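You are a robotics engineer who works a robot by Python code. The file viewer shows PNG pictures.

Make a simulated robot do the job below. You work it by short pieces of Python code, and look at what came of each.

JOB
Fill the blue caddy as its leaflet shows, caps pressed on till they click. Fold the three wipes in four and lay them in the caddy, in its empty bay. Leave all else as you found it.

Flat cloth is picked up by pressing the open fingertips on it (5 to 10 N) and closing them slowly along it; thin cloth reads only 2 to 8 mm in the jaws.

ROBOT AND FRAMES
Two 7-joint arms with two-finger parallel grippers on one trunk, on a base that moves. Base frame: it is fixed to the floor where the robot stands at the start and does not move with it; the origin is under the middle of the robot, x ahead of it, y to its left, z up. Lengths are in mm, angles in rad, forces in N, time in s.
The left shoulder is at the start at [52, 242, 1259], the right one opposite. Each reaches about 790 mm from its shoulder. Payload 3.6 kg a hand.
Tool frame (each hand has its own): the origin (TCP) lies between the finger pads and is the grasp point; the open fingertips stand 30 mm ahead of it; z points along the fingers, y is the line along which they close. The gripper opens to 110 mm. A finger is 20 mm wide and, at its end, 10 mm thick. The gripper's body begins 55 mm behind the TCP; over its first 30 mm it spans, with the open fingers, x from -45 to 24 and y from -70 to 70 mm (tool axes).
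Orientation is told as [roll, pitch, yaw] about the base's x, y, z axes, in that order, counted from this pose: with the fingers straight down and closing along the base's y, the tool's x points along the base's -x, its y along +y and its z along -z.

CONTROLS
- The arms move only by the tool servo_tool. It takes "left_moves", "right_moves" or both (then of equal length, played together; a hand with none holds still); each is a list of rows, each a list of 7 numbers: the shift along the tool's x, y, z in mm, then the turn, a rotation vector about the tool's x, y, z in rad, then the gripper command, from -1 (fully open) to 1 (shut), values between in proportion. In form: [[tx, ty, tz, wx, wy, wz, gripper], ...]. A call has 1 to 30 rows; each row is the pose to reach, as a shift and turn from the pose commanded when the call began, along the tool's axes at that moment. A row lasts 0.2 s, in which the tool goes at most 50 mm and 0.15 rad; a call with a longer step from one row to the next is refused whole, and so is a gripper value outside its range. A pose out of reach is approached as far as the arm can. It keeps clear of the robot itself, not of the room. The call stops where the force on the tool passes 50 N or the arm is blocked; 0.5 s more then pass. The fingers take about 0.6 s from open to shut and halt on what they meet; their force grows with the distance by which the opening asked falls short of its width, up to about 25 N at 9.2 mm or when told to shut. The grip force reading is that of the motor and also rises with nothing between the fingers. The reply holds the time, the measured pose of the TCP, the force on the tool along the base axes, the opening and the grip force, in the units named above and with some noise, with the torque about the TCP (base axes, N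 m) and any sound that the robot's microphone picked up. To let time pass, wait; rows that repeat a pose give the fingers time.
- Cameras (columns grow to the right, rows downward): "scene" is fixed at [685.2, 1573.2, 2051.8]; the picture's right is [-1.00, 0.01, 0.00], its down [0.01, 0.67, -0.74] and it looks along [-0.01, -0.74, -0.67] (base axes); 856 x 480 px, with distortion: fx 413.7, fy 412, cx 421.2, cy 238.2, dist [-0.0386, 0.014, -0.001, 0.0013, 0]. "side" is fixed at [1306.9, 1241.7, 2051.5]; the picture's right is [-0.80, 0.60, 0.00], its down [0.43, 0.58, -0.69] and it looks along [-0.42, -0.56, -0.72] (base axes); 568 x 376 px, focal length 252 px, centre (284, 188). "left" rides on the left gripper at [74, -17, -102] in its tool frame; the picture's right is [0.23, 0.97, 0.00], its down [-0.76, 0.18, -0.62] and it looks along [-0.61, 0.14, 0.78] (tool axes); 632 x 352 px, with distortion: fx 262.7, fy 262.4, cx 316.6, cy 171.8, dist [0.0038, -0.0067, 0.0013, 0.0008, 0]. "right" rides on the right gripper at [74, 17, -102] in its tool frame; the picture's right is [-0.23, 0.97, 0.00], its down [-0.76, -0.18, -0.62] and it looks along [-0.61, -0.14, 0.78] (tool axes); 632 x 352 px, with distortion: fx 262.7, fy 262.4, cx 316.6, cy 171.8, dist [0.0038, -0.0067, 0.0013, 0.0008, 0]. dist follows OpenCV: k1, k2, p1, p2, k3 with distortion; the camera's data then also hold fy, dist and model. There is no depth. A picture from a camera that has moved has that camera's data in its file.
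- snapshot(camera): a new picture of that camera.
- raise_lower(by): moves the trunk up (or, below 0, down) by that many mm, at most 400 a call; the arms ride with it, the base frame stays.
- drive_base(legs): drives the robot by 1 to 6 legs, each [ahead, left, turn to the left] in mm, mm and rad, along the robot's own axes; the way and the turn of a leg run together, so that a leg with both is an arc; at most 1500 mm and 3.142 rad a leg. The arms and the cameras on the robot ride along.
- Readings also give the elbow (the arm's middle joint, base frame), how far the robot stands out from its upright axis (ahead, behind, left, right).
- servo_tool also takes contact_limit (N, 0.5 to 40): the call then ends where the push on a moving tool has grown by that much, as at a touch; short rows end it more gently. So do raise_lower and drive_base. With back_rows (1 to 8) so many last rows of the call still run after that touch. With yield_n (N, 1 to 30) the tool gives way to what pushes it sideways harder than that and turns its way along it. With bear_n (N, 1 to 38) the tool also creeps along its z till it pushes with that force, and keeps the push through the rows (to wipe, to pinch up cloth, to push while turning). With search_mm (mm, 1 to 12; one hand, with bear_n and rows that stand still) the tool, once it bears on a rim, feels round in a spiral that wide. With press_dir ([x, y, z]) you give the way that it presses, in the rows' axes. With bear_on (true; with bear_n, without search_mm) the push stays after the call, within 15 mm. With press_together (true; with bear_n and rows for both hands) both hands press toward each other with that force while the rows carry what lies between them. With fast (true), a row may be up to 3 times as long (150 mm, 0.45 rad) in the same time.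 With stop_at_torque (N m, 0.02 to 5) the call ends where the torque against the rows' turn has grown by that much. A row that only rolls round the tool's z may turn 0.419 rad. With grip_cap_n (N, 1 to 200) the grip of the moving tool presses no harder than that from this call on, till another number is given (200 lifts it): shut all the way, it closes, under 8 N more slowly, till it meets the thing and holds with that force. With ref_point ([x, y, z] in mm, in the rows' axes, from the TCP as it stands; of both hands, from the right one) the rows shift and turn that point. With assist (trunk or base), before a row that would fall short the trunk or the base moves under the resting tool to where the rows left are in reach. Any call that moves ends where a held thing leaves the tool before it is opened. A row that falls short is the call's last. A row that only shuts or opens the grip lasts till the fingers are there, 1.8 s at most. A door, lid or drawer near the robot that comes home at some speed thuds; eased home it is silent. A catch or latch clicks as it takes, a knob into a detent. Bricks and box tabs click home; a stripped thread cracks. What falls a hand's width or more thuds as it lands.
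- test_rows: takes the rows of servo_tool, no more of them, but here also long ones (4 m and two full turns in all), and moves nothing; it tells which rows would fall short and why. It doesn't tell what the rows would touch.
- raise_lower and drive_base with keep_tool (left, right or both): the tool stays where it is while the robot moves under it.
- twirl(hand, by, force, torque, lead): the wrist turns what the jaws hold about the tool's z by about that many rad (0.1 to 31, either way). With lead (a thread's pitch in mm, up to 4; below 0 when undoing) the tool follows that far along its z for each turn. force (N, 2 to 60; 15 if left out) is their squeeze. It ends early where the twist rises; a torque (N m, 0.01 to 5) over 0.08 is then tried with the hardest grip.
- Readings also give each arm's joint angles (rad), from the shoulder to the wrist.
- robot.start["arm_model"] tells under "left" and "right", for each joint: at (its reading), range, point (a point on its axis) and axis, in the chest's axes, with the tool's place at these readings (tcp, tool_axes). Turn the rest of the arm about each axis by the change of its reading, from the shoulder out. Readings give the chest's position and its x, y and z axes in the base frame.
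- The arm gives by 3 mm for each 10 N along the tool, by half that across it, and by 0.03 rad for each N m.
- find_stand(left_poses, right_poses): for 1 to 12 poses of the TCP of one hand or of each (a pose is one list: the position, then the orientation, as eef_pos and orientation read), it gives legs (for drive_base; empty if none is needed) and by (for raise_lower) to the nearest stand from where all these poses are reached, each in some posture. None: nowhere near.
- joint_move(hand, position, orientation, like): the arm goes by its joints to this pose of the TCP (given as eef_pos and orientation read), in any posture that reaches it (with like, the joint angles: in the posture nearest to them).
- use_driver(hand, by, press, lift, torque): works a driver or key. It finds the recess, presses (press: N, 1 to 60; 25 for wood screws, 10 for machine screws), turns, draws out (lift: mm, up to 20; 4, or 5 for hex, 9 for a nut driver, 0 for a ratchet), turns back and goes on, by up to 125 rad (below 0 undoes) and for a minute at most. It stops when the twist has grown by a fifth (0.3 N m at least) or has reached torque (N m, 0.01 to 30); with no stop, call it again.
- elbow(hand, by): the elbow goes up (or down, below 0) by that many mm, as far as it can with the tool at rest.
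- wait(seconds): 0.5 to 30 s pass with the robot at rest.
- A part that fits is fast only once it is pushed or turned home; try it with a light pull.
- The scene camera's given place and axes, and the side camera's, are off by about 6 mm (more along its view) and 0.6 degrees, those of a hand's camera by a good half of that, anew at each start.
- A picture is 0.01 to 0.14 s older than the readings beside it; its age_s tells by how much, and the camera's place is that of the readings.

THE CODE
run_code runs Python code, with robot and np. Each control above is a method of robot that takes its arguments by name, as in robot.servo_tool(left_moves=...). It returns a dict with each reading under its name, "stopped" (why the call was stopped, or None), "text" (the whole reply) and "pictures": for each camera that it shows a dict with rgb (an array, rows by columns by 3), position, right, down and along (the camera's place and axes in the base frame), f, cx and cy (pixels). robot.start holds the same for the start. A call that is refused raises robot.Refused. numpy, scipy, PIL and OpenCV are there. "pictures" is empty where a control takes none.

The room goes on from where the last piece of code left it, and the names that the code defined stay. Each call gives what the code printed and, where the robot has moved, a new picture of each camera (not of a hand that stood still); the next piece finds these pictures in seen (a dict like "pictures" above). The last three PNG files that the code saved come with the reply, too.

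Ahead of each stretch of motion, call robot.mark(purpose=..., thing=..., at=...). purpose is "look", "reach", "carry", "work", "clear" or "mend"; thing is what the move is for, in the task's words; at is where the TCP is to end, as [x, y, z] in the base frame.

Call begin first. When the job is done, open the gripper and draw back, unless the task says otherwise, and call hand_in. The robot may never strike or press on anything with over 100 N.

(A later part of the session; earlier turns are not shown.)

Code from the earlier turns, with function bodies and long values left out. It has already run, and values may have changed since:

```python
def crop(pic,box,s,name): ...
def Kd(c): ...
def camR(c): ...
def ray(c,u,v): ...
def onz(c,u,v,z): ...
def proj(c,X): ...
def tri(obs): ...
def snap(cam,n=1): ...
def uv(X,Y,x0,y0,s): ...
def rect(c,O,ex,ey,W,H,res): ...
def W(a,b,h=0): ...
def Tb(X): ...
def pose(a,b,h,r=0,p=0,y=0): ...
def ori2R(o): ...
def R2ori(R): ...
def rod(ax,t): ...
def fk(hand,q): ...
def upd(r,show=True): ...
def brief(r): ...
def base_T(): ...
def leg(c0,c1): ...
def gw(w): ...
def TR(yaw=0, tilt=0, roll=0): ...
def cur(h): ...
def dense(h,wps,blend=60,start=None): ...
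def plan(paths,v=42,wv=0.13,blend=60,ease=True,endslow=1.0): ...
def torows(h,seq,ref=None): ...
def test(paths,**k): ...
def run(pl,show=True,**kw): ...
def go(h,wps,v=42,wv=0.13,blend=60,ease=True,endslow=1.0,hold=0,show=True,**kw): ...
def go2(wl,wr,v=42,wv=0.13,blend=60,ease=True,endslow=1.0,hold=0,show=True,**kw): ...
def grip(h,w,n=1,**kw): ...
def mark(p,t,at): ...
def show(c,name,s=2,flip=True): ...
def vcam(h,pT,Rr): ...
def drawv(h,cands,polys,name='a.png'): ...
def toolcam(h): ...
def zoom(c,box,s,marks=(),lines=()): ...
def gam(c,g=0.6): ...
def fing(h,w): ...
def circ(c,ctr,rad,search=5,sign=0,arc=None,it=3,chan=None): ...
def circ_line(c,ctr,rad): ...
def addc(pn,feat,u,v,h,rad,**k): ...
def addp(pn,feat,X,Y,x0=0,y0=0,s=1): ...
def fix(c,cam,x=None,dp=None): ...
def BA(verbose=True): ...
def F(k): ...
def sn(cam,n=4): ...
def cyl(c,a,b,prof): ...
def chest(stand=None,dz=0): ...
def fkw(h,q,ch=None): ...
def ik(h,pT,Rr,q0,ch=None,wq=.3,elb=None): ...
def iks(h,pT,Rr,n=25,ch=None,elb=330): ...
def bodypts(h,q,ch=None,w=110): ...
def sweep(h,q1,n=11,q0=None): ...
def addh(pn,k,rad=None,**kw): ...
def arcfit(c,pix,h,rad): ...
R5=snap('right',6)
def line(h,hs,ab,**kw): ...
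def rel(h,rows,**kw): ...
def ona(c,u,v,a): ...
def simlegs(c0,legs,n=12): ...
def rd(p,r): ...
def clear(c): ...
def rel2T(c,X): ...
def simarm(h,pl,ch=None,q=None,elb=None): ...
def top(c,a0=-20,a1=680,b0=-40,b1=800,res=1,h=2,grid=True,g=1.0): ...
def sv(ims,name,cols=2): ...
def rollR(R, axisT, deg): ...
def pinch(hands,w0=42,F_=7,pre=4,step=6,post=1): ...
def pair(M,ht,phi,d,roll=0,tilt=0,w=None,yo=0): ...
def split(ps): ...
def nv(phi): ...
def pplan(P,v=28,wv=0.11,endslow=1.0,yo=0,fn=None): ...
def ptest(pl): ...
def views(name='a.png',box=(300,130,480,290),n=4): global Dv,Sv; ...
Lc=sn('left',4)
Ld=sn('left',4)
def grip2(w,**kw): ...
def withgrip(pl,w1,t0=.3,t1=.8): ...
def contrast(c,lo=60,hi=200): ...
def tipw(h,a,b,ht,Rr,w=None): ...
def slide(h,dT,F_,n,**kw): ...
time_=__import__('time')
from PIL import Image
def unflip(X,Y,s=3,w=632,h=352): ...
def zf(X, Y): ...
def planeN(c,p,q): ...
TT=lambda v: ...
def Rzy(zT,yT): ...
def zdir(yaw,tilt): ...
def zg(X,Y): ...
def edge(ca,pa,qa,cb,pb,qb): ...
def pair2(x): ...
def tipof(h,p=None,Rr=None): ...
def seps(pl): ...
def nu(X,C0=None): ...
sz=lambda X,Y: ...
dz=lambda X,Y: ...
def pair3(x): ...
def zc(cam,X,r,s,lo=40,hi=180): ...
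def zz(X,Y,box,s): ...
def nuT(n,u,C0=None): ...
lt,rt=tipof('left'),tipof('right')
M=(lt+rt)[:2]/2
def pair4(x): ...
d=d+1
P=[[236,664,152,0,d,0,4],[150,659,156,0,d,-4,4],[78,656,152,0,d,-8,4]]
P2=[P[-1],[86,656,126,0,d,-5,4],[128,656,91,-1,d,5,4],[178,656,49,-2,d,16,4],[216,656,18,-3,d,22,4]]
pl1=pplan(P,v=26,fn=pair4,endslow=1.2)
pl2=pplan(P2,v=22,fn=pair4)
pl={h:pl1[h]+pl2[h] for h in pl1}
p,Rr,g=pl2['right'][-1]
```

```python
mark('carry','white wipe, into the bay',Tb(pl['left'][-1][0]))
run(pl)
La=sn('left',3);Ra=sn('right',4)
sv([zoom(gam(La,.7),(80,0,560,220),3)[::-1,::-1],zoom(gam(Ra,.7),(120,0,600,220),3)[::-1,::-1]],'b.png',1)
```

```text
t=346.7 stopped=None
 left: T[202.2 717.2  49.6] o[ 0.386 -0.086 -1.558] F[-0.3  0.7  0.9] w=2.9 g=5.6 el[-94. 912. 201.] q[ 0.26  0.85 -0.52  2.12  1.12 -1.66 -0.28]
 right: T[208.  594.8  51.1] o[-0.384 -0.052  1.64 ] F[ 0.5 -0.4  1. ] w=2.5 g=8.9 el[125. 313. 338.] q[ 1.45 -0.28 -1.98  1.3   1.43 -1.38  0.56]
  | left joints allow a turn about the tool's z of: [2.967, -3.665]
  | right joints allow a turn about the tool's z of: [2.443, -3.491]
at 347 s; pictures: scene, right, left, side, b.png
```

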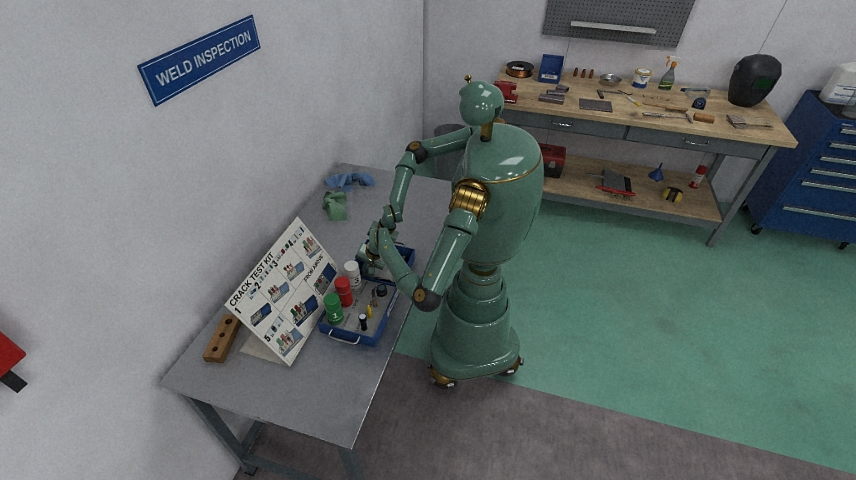

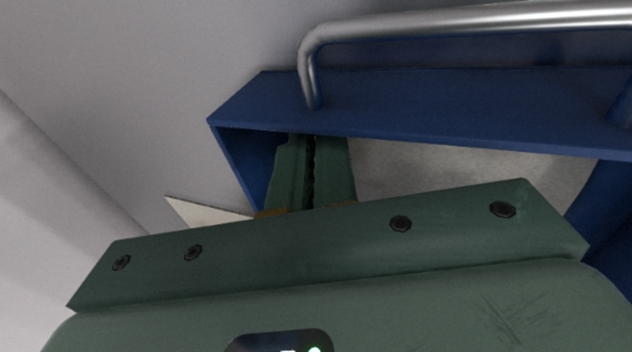

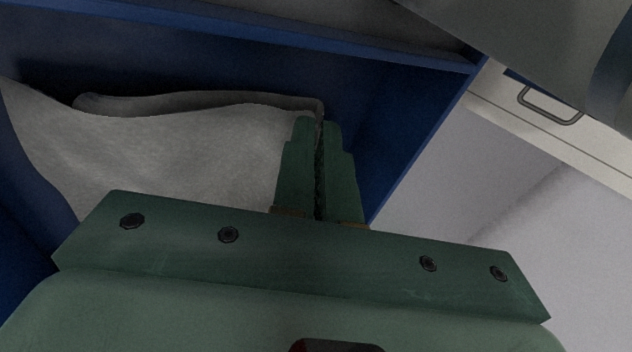

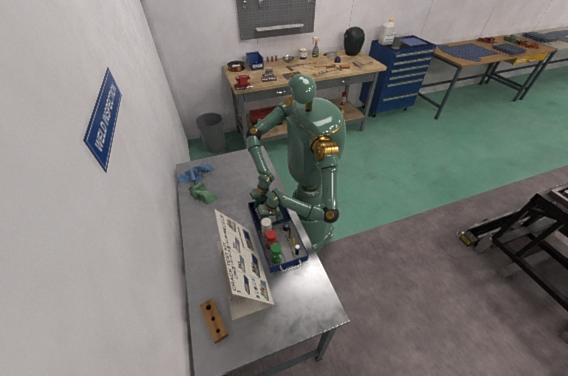

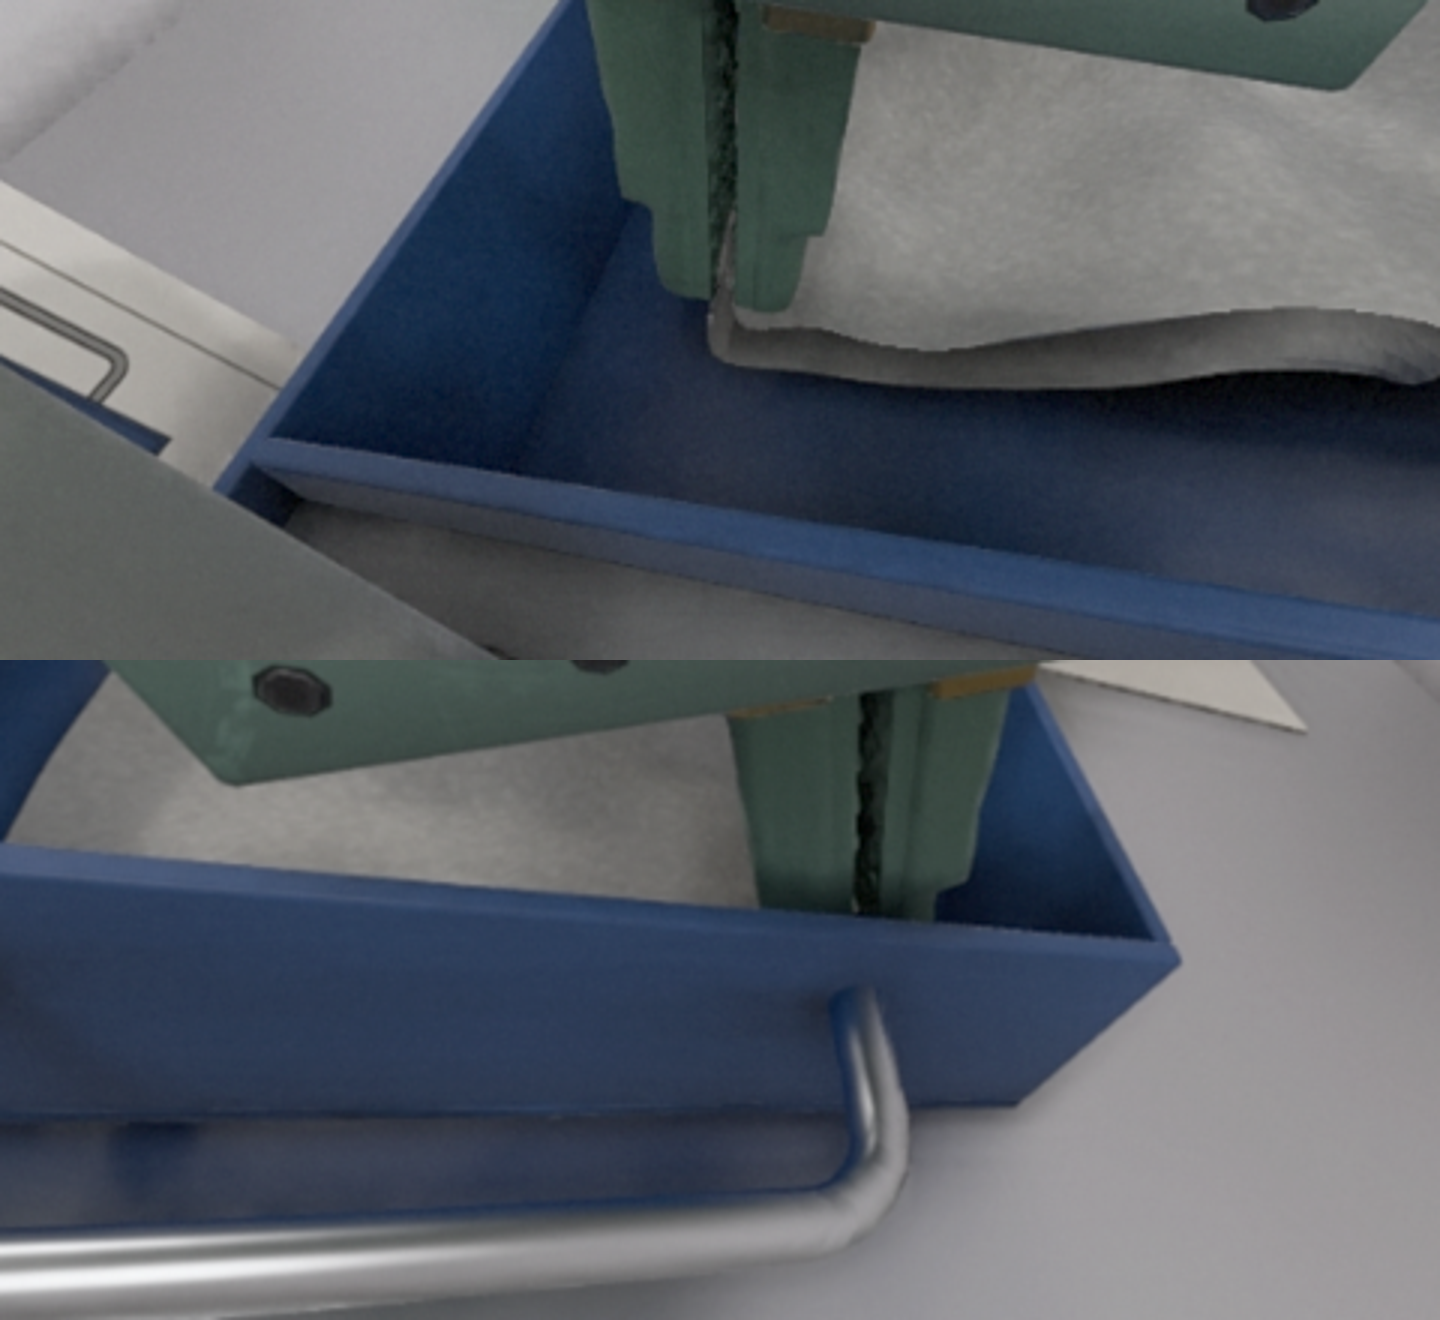

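```python
mark('clear','white wipe',(190,656+d,150))
grip2(17)
P=[[216,656,18,-3,d,22,4],[219,656,40,-3,d,21,4],[205,656,90,-2,d+4,12,4],[190,650,125,0,d+10,4,4]]
pl=withgrip(pplan(P,v=26,fn=pair4),60,.5,1)
run(pl)
La=sn('left',3);Ra=sn('right',4);views('a.png',(330,200,470,320))
sv([zoom(gam(La,.7),(130,0,480,220),4)[::-1,::-1],zoom(gam(Ra,.7),(170,0,520,220),4)[::-1,::-1]],'b.png',1)
```

```text
t=347.3 stopped=None
 left: T[202.6 717.3  49.1] o[ 0.393 -0.082 -1.558] F[0.6 0.9 0.2] w=16.8 g=0.0 el[-95. 912. 201.] q[ 0.26  0.85 -0.52  2.12  1.11 -1.66 -0.28]
 right: T[208.7 594.8  50.6] o[-0.384 -0.052  1.64 ] F[ 0.8 -0.8  0.8] w=16.6 g=0.1 el[125. 313. 338.] q[ 1.45 -0.28 -1.98  1.3   1.43 -1.38  0.56]
  | left joints allow a turn about the tool's z of: [2.967, -3.665]
  | right joints allow a turn about the tool's z of: [2.443, -3.491]
t=349.2 stopped=None
 left: T[188.  722.5 158.1] o[ 0.071 -0.089 -1.57 ] F[ 0.6  0.4 -0.1] w=60.1 g=0.0 el[-25. 935. 272.] q[ 0.73  0.98 -0.66  2.13  1.97 -2.19  0.08]
 right: T[187.7 578.6 160.2] o[-0.073 -0.051  1.573] F[ 0.7 -0.1  0.9] w=59.6 g=0.0 el[143. 285. 400.] q[ 1.64 -0.18 -1.75  1.39  1.99 -1.61  0.48]
  | left joints allow a turn about the tool's z of: [3.316, -2.967]
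  | right joints allow a turn about the tool's z of: [2.967, -3.665]
at 349 s; pictures: scene, right, left, side, a.png, b.png
```

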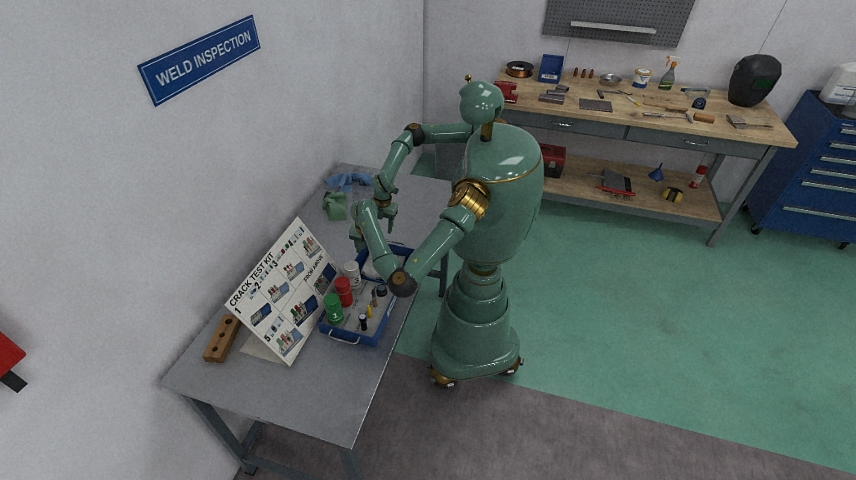

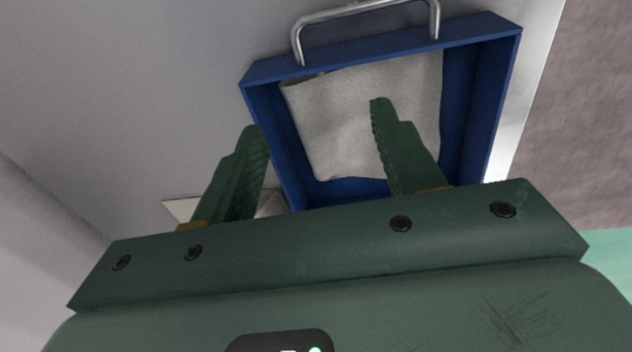

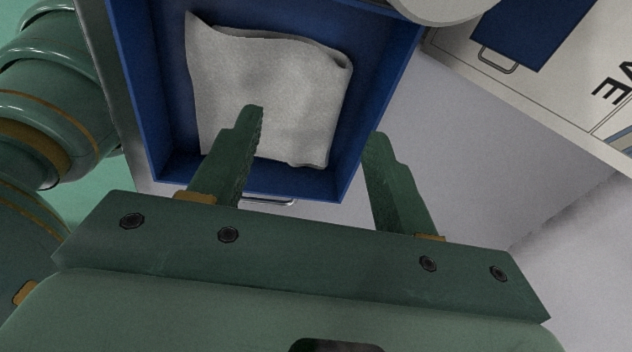

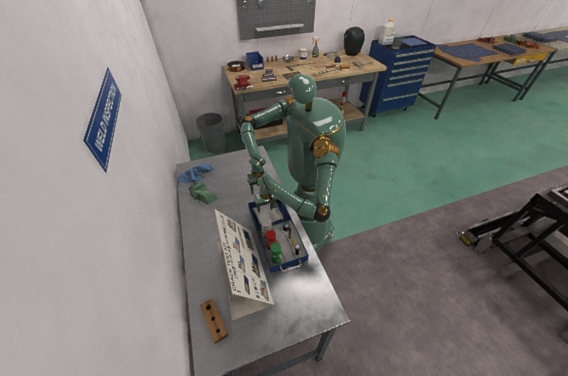

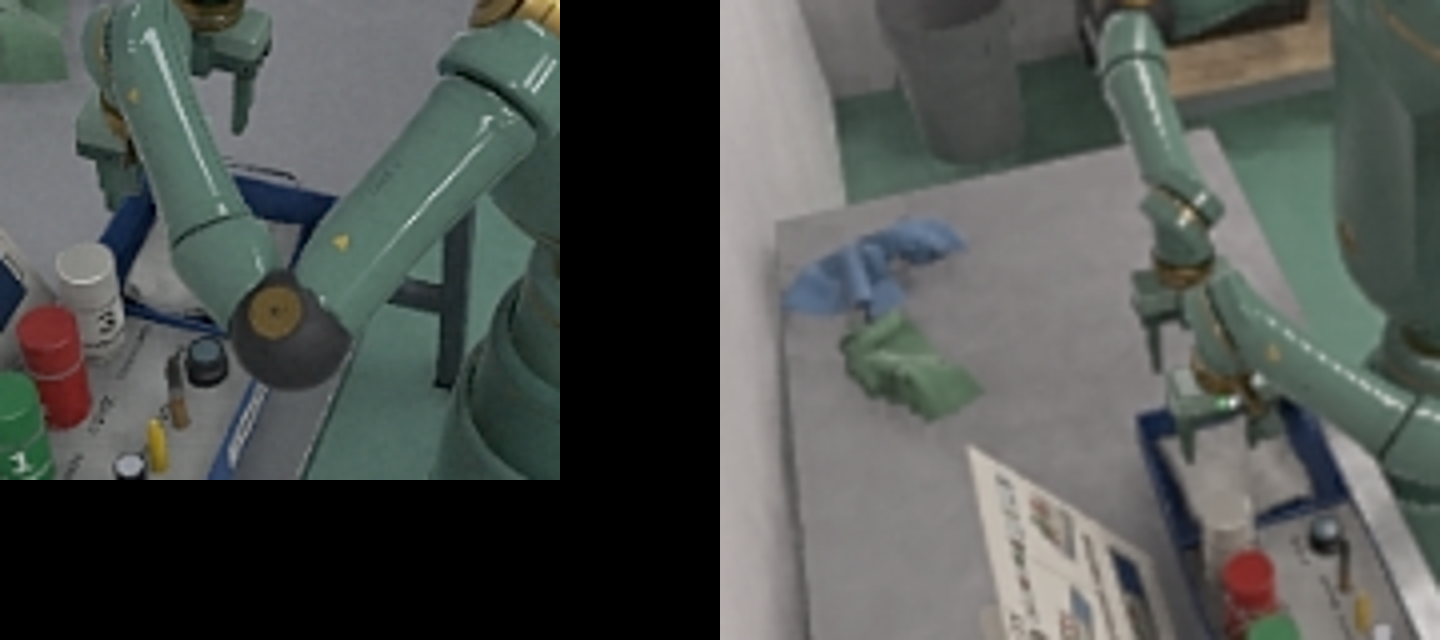

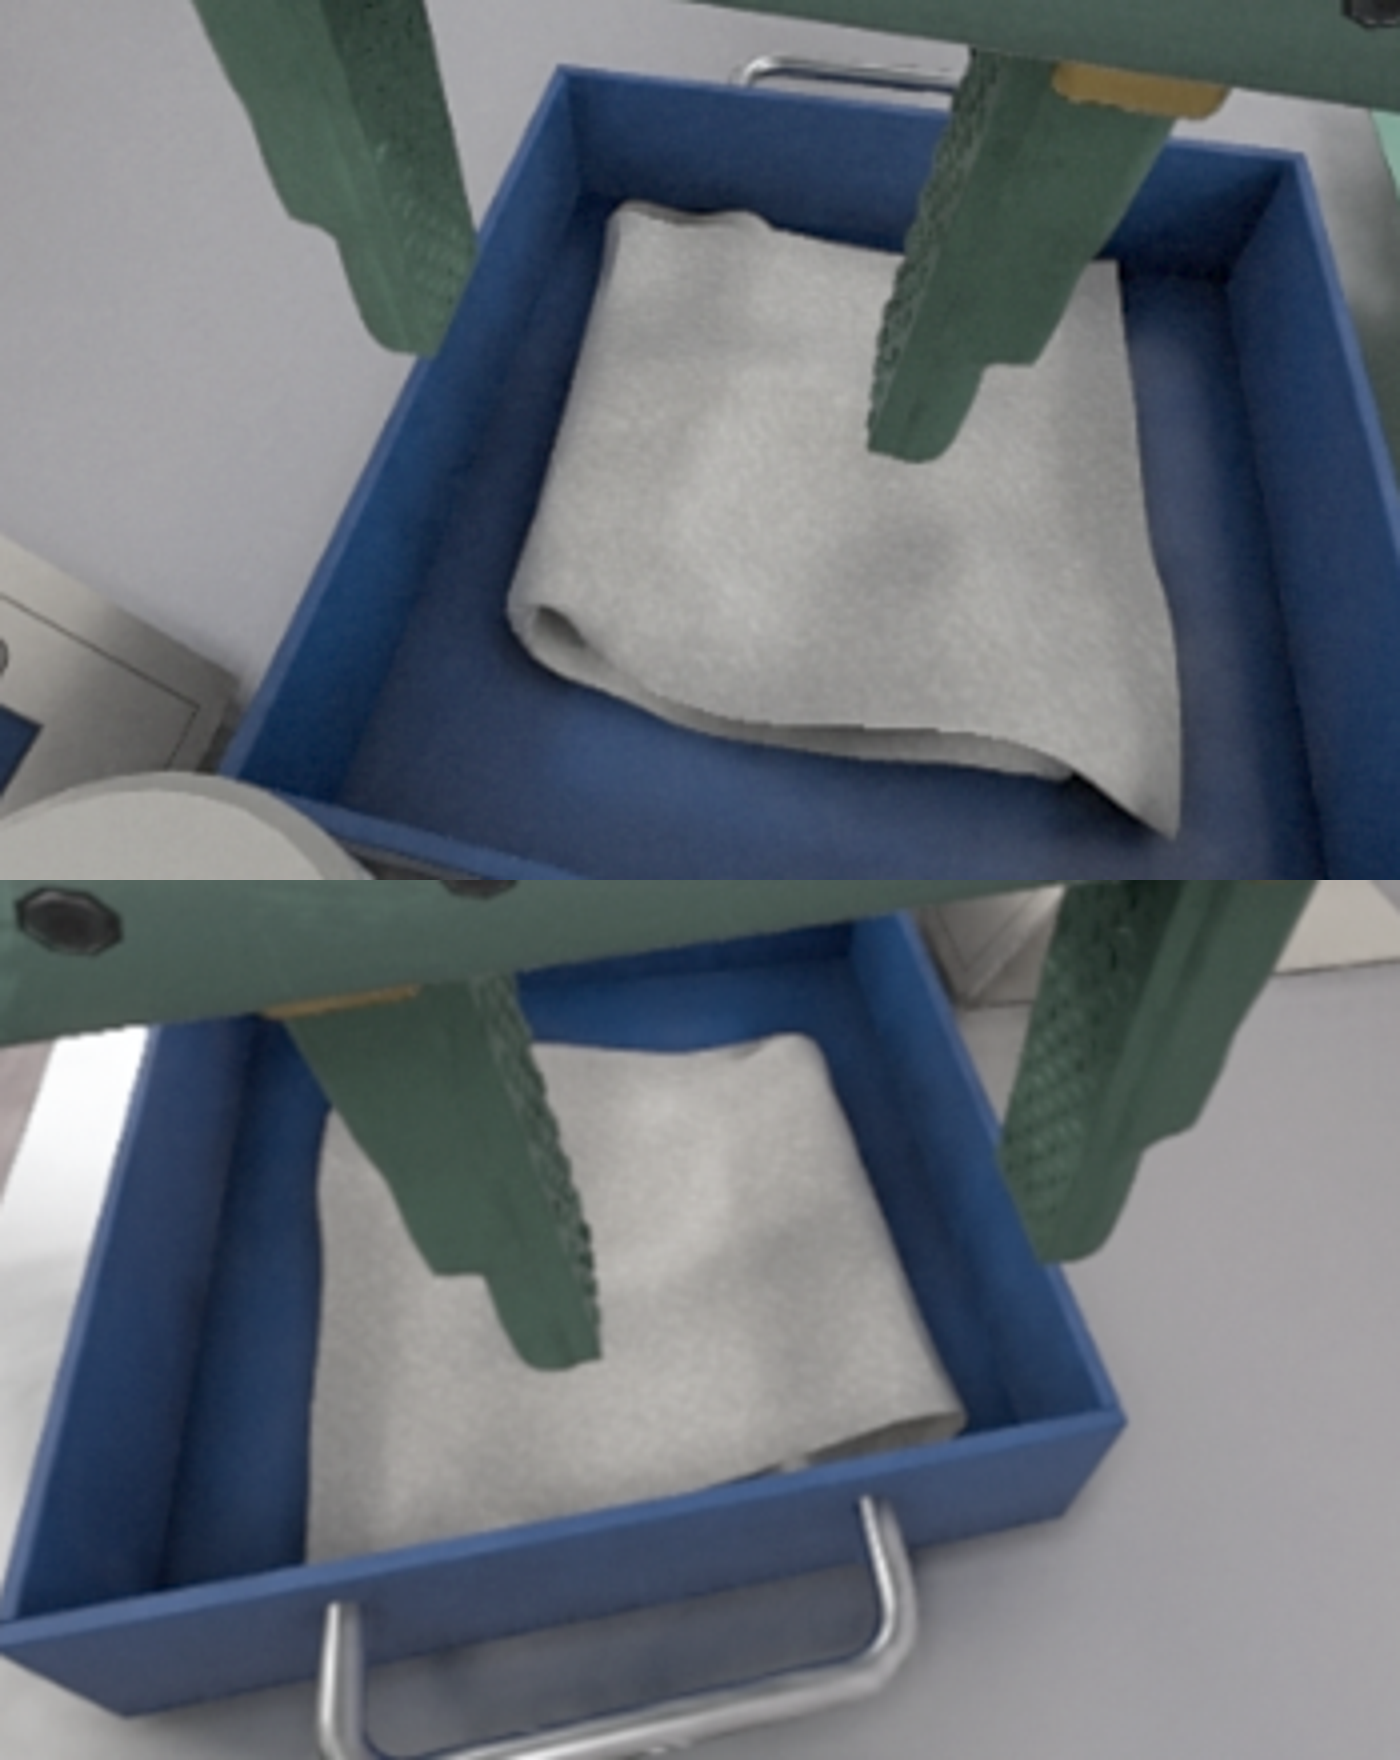

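```python
La=sn('left',8);Ra=sn('right',8)
sv([top(La,40,280,550,790,.3,h=20,g=.8),top(Ra,40,280,550,790,.3,h=20,g=.8)],'a.png')
sv([zoom(gam(La,.55),(170,0,370,100),9)[::-1,::-1]],'b.png')
bxL=(130,0,480,220);bxR=(170,0,520,220)
for nm,pl_,pr_ in [('foldcorner -b',(622,205),(965,1415-880)),('foldcorner +b',(512,600),(812,1038-880))]:
    X,e=tri([(La,*zz(*pl_,bxL,4)),(Ra,*zz(*pr_,bxR,4))]);print(nm,Tb(X).round(),np.round(e,1))
```

```text
foldcorner -b [235. 595.  22.] [1.7 1.7]
foldcorner +b [227. 719.  24.] [1.1 1.1]
at 349 s; pictures: a.png, b.png
```

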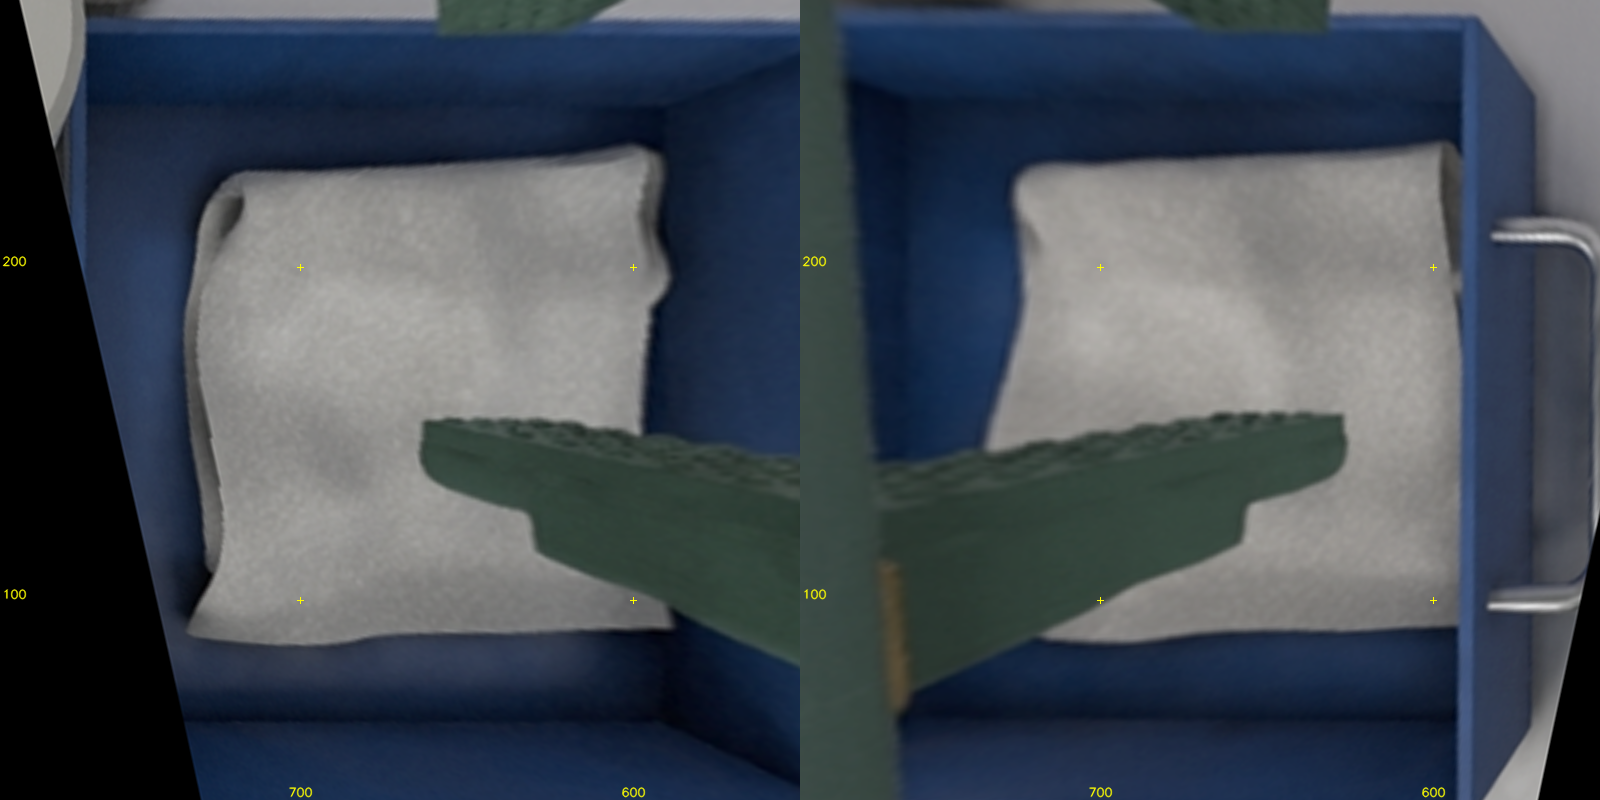

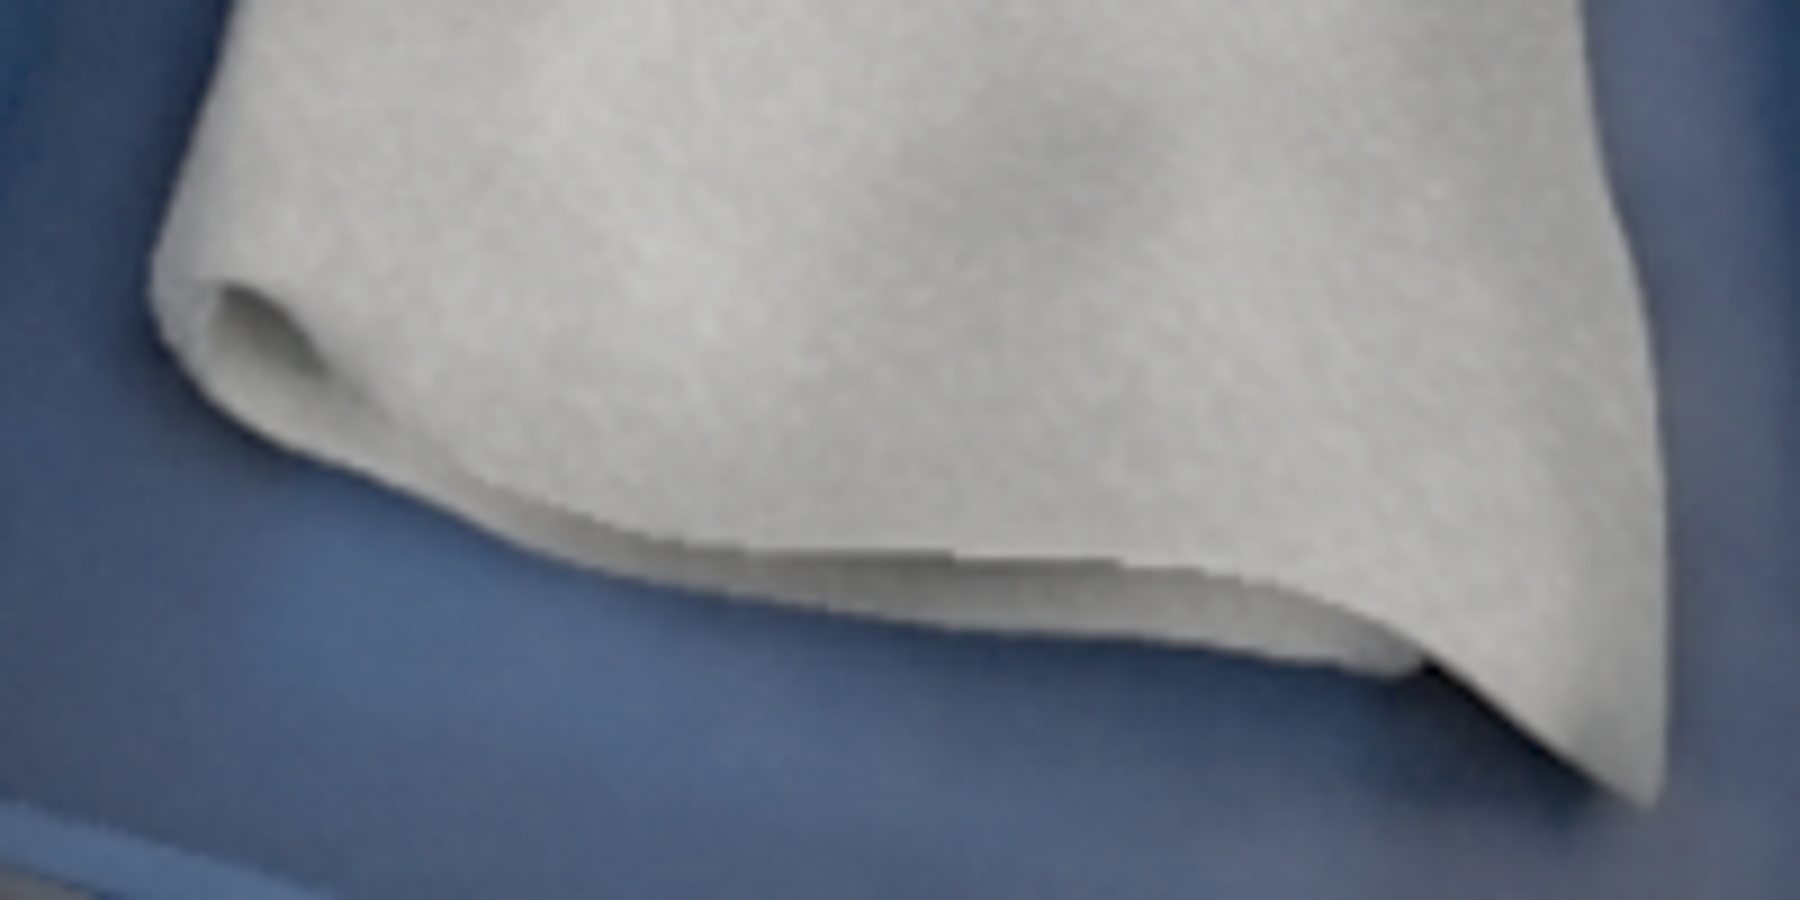

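```python
Sv=sn('scene',10);Dv=sn('side',10)
def zc2(cam,X,rx,ry,s,g=.8,flip=False):
    p=proj(cam,[W(*X)])[0].round().astype(int);im=zoom(gam(cam,g),(p[0]-rx,p[1]-ry,p[0]+rx,p[1]+ry),s);return im[::-1,::-1] if flip else im
R5f=fix(R5,'right')
for nm,c in [('Lc',Lc),('Ld',Ld),('R5',R5f)]: print(nm,Tb(c['position']).round(),proj(c,[W(520,340,20),W(520,130,20)]).round())
sv([zc2(Sv,(520,250,15),38,32,12),zc2(Dv,(520,250,15),28,24,16)],'a.png')
sv([gam(c,.8)['rgb'][::-1,::-1] for c in (Lc,Ld,R5f)],'b.png',2)
Image.open('b.png').resize((1896,1056),Image.LANCZOS).save('b.png')
```

```text
Lc [390. 453. 249.] [[343. -36.]
 [378. 117.]]
Ld [277. 552. 124.] [[605.  58.]
 [540. 180.]]
R5 [ 90. 572. 335.] [[  37.  166.]
 [-132.  100.]]
at 349 s; pictures: a.png, b.png
```

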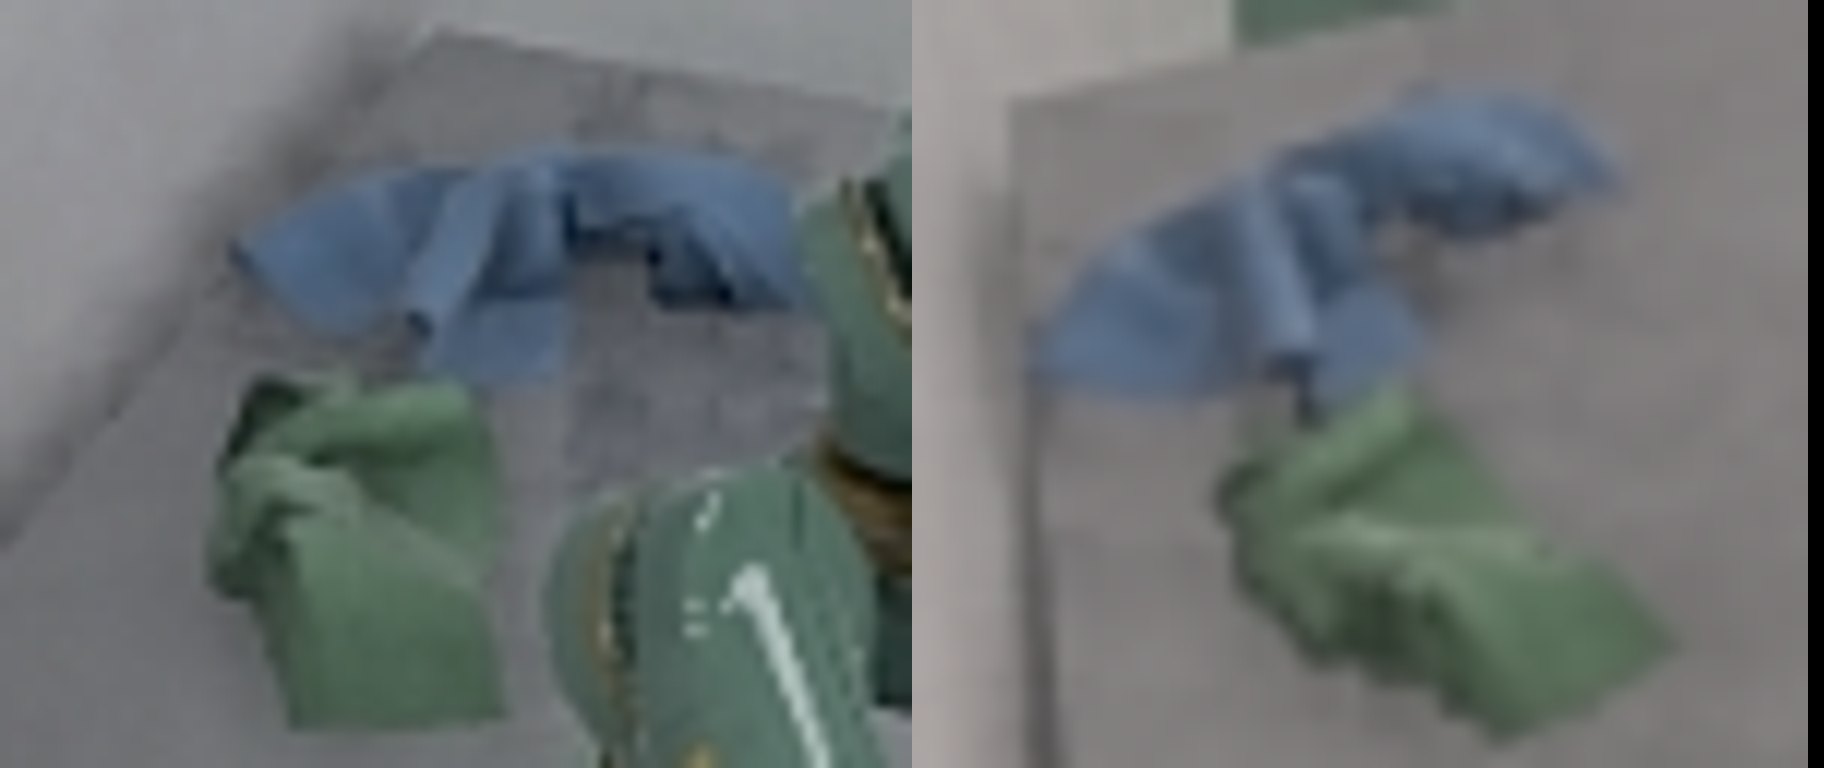

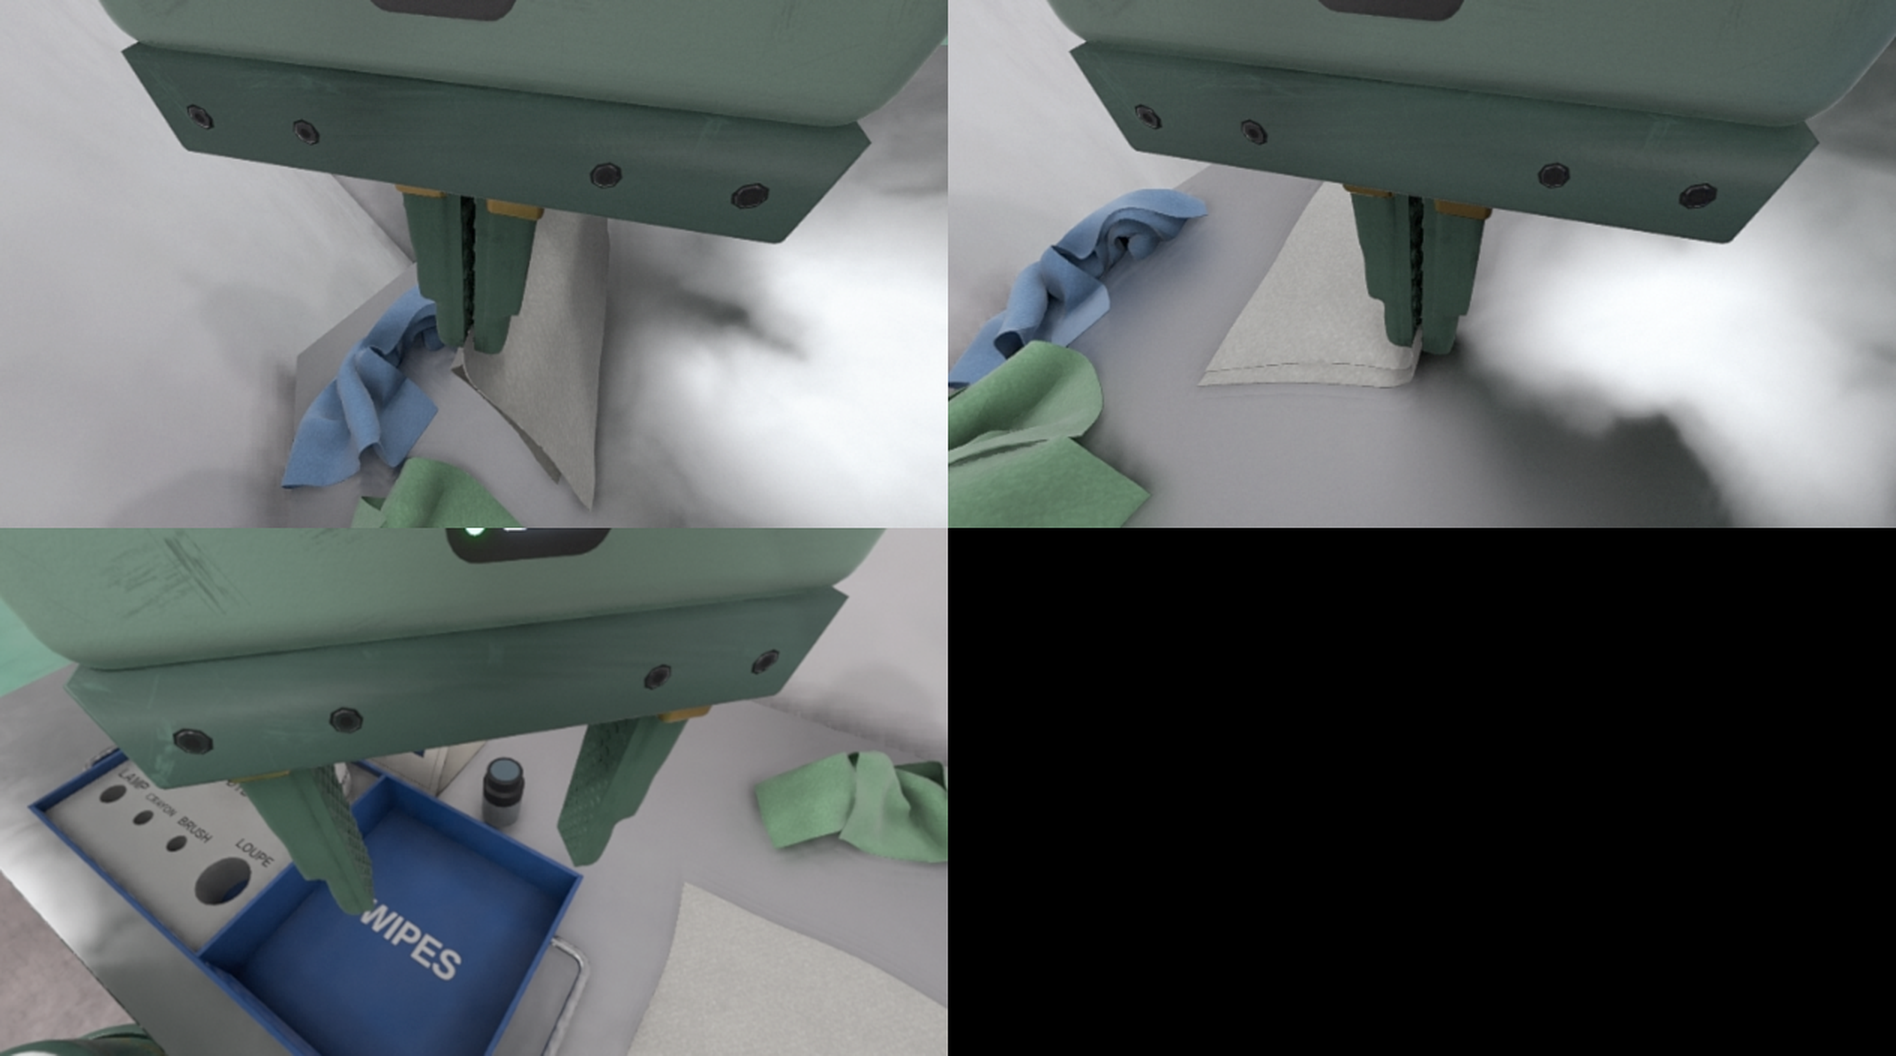

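```python
wl=[tipw('left',260,600,135,TR(-80,14),50),tipw('left',412,432,62,TR(-54,33),30)]
wr=[tipw('right',175,440,165,TR(72,20),55),tipw('right',165,255,200,TR(42,55),48)]
r=test({'left':wl,'right':wr},v=40)
if 'every' in r['text']:
    mark('reach','green wipe, corner',wl[-1][0])
    go2(wl,wr,v=40,wv=.13,blend=90)
    La=sn('left',4);Ra=sn('right',4);Lg=La;Rg_=Ra
    show(gam(La,.8),'a.png',3);show(gam(Ra,.8),'b.png',3)
```

```text
12 rows: right hand would fall short: row 9, 10, 11, 12 (row 9: joint 4 at its end (1 is at the shoulder); short by 9.0 mm and 0.035 rad; the last pose is in reach with the trunk moved by 50.0 mm; with assist the robot looks for a place from which the rows are in reach)
at 349 s; pictures: scene, side
```

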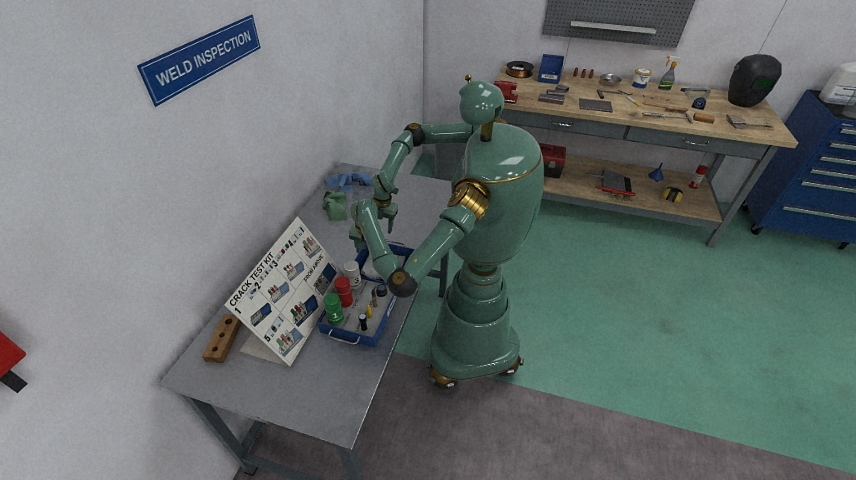

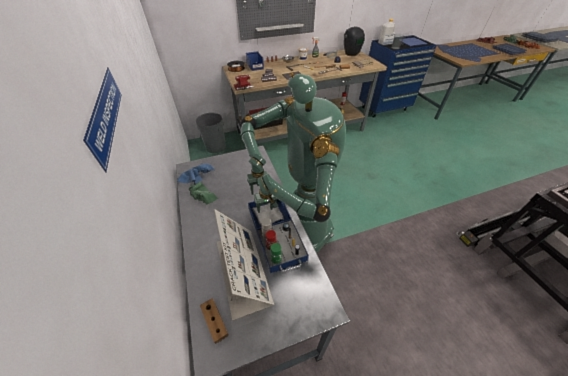

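```python
wr=[tipw('right',205,430,160,TR(76,20),55),tipw('right',215,235,185,TR(56,52),48)]
r=test({'left':wl,'right':wr},v=40)
if 'every' in r['text']:
    mark('reach','green wipe, corner',wl[-1][0])
    go2(wl,wr,v=40,wv=.13,blend=90)
    La=sn('left',4);Ra=sn('right',4);Lg=La;Rg_=Ra
    show(gam(La,.8),'a.png',3);show(gam(Ra,.8),'b.png',3)
```

```text
12 rows: every row is in reach
t=352.6 stopped=None
 left: T[400.9 444.3  89.3] o[-0.004 -0.574 -0.945] F[0.1 0.4 0.2] w=29.6 g=0.1 el[ 94. 678. 224.] q[ 0.95  0.03 -0.7   1.06  1.16 -1.43  0.04]
 right: T[201.1 215.1 206.9] o[ 0.003 -0.91   0.975] F[1.3 0.2 2. ] w=49.6 g=0.0 el[ -92. -101.  384.] q[ 1.25  1.42 -1.45  2.25  1.71 -0.57 -0.14]
  | left joints allow a turn about the tool's z of: [3.142, -3.142]
  | right joints allow a turn about the tool's z of: [3.142, -2.793]
at 353 s; pictures: scene, right, left, side, a.png, b.png
```

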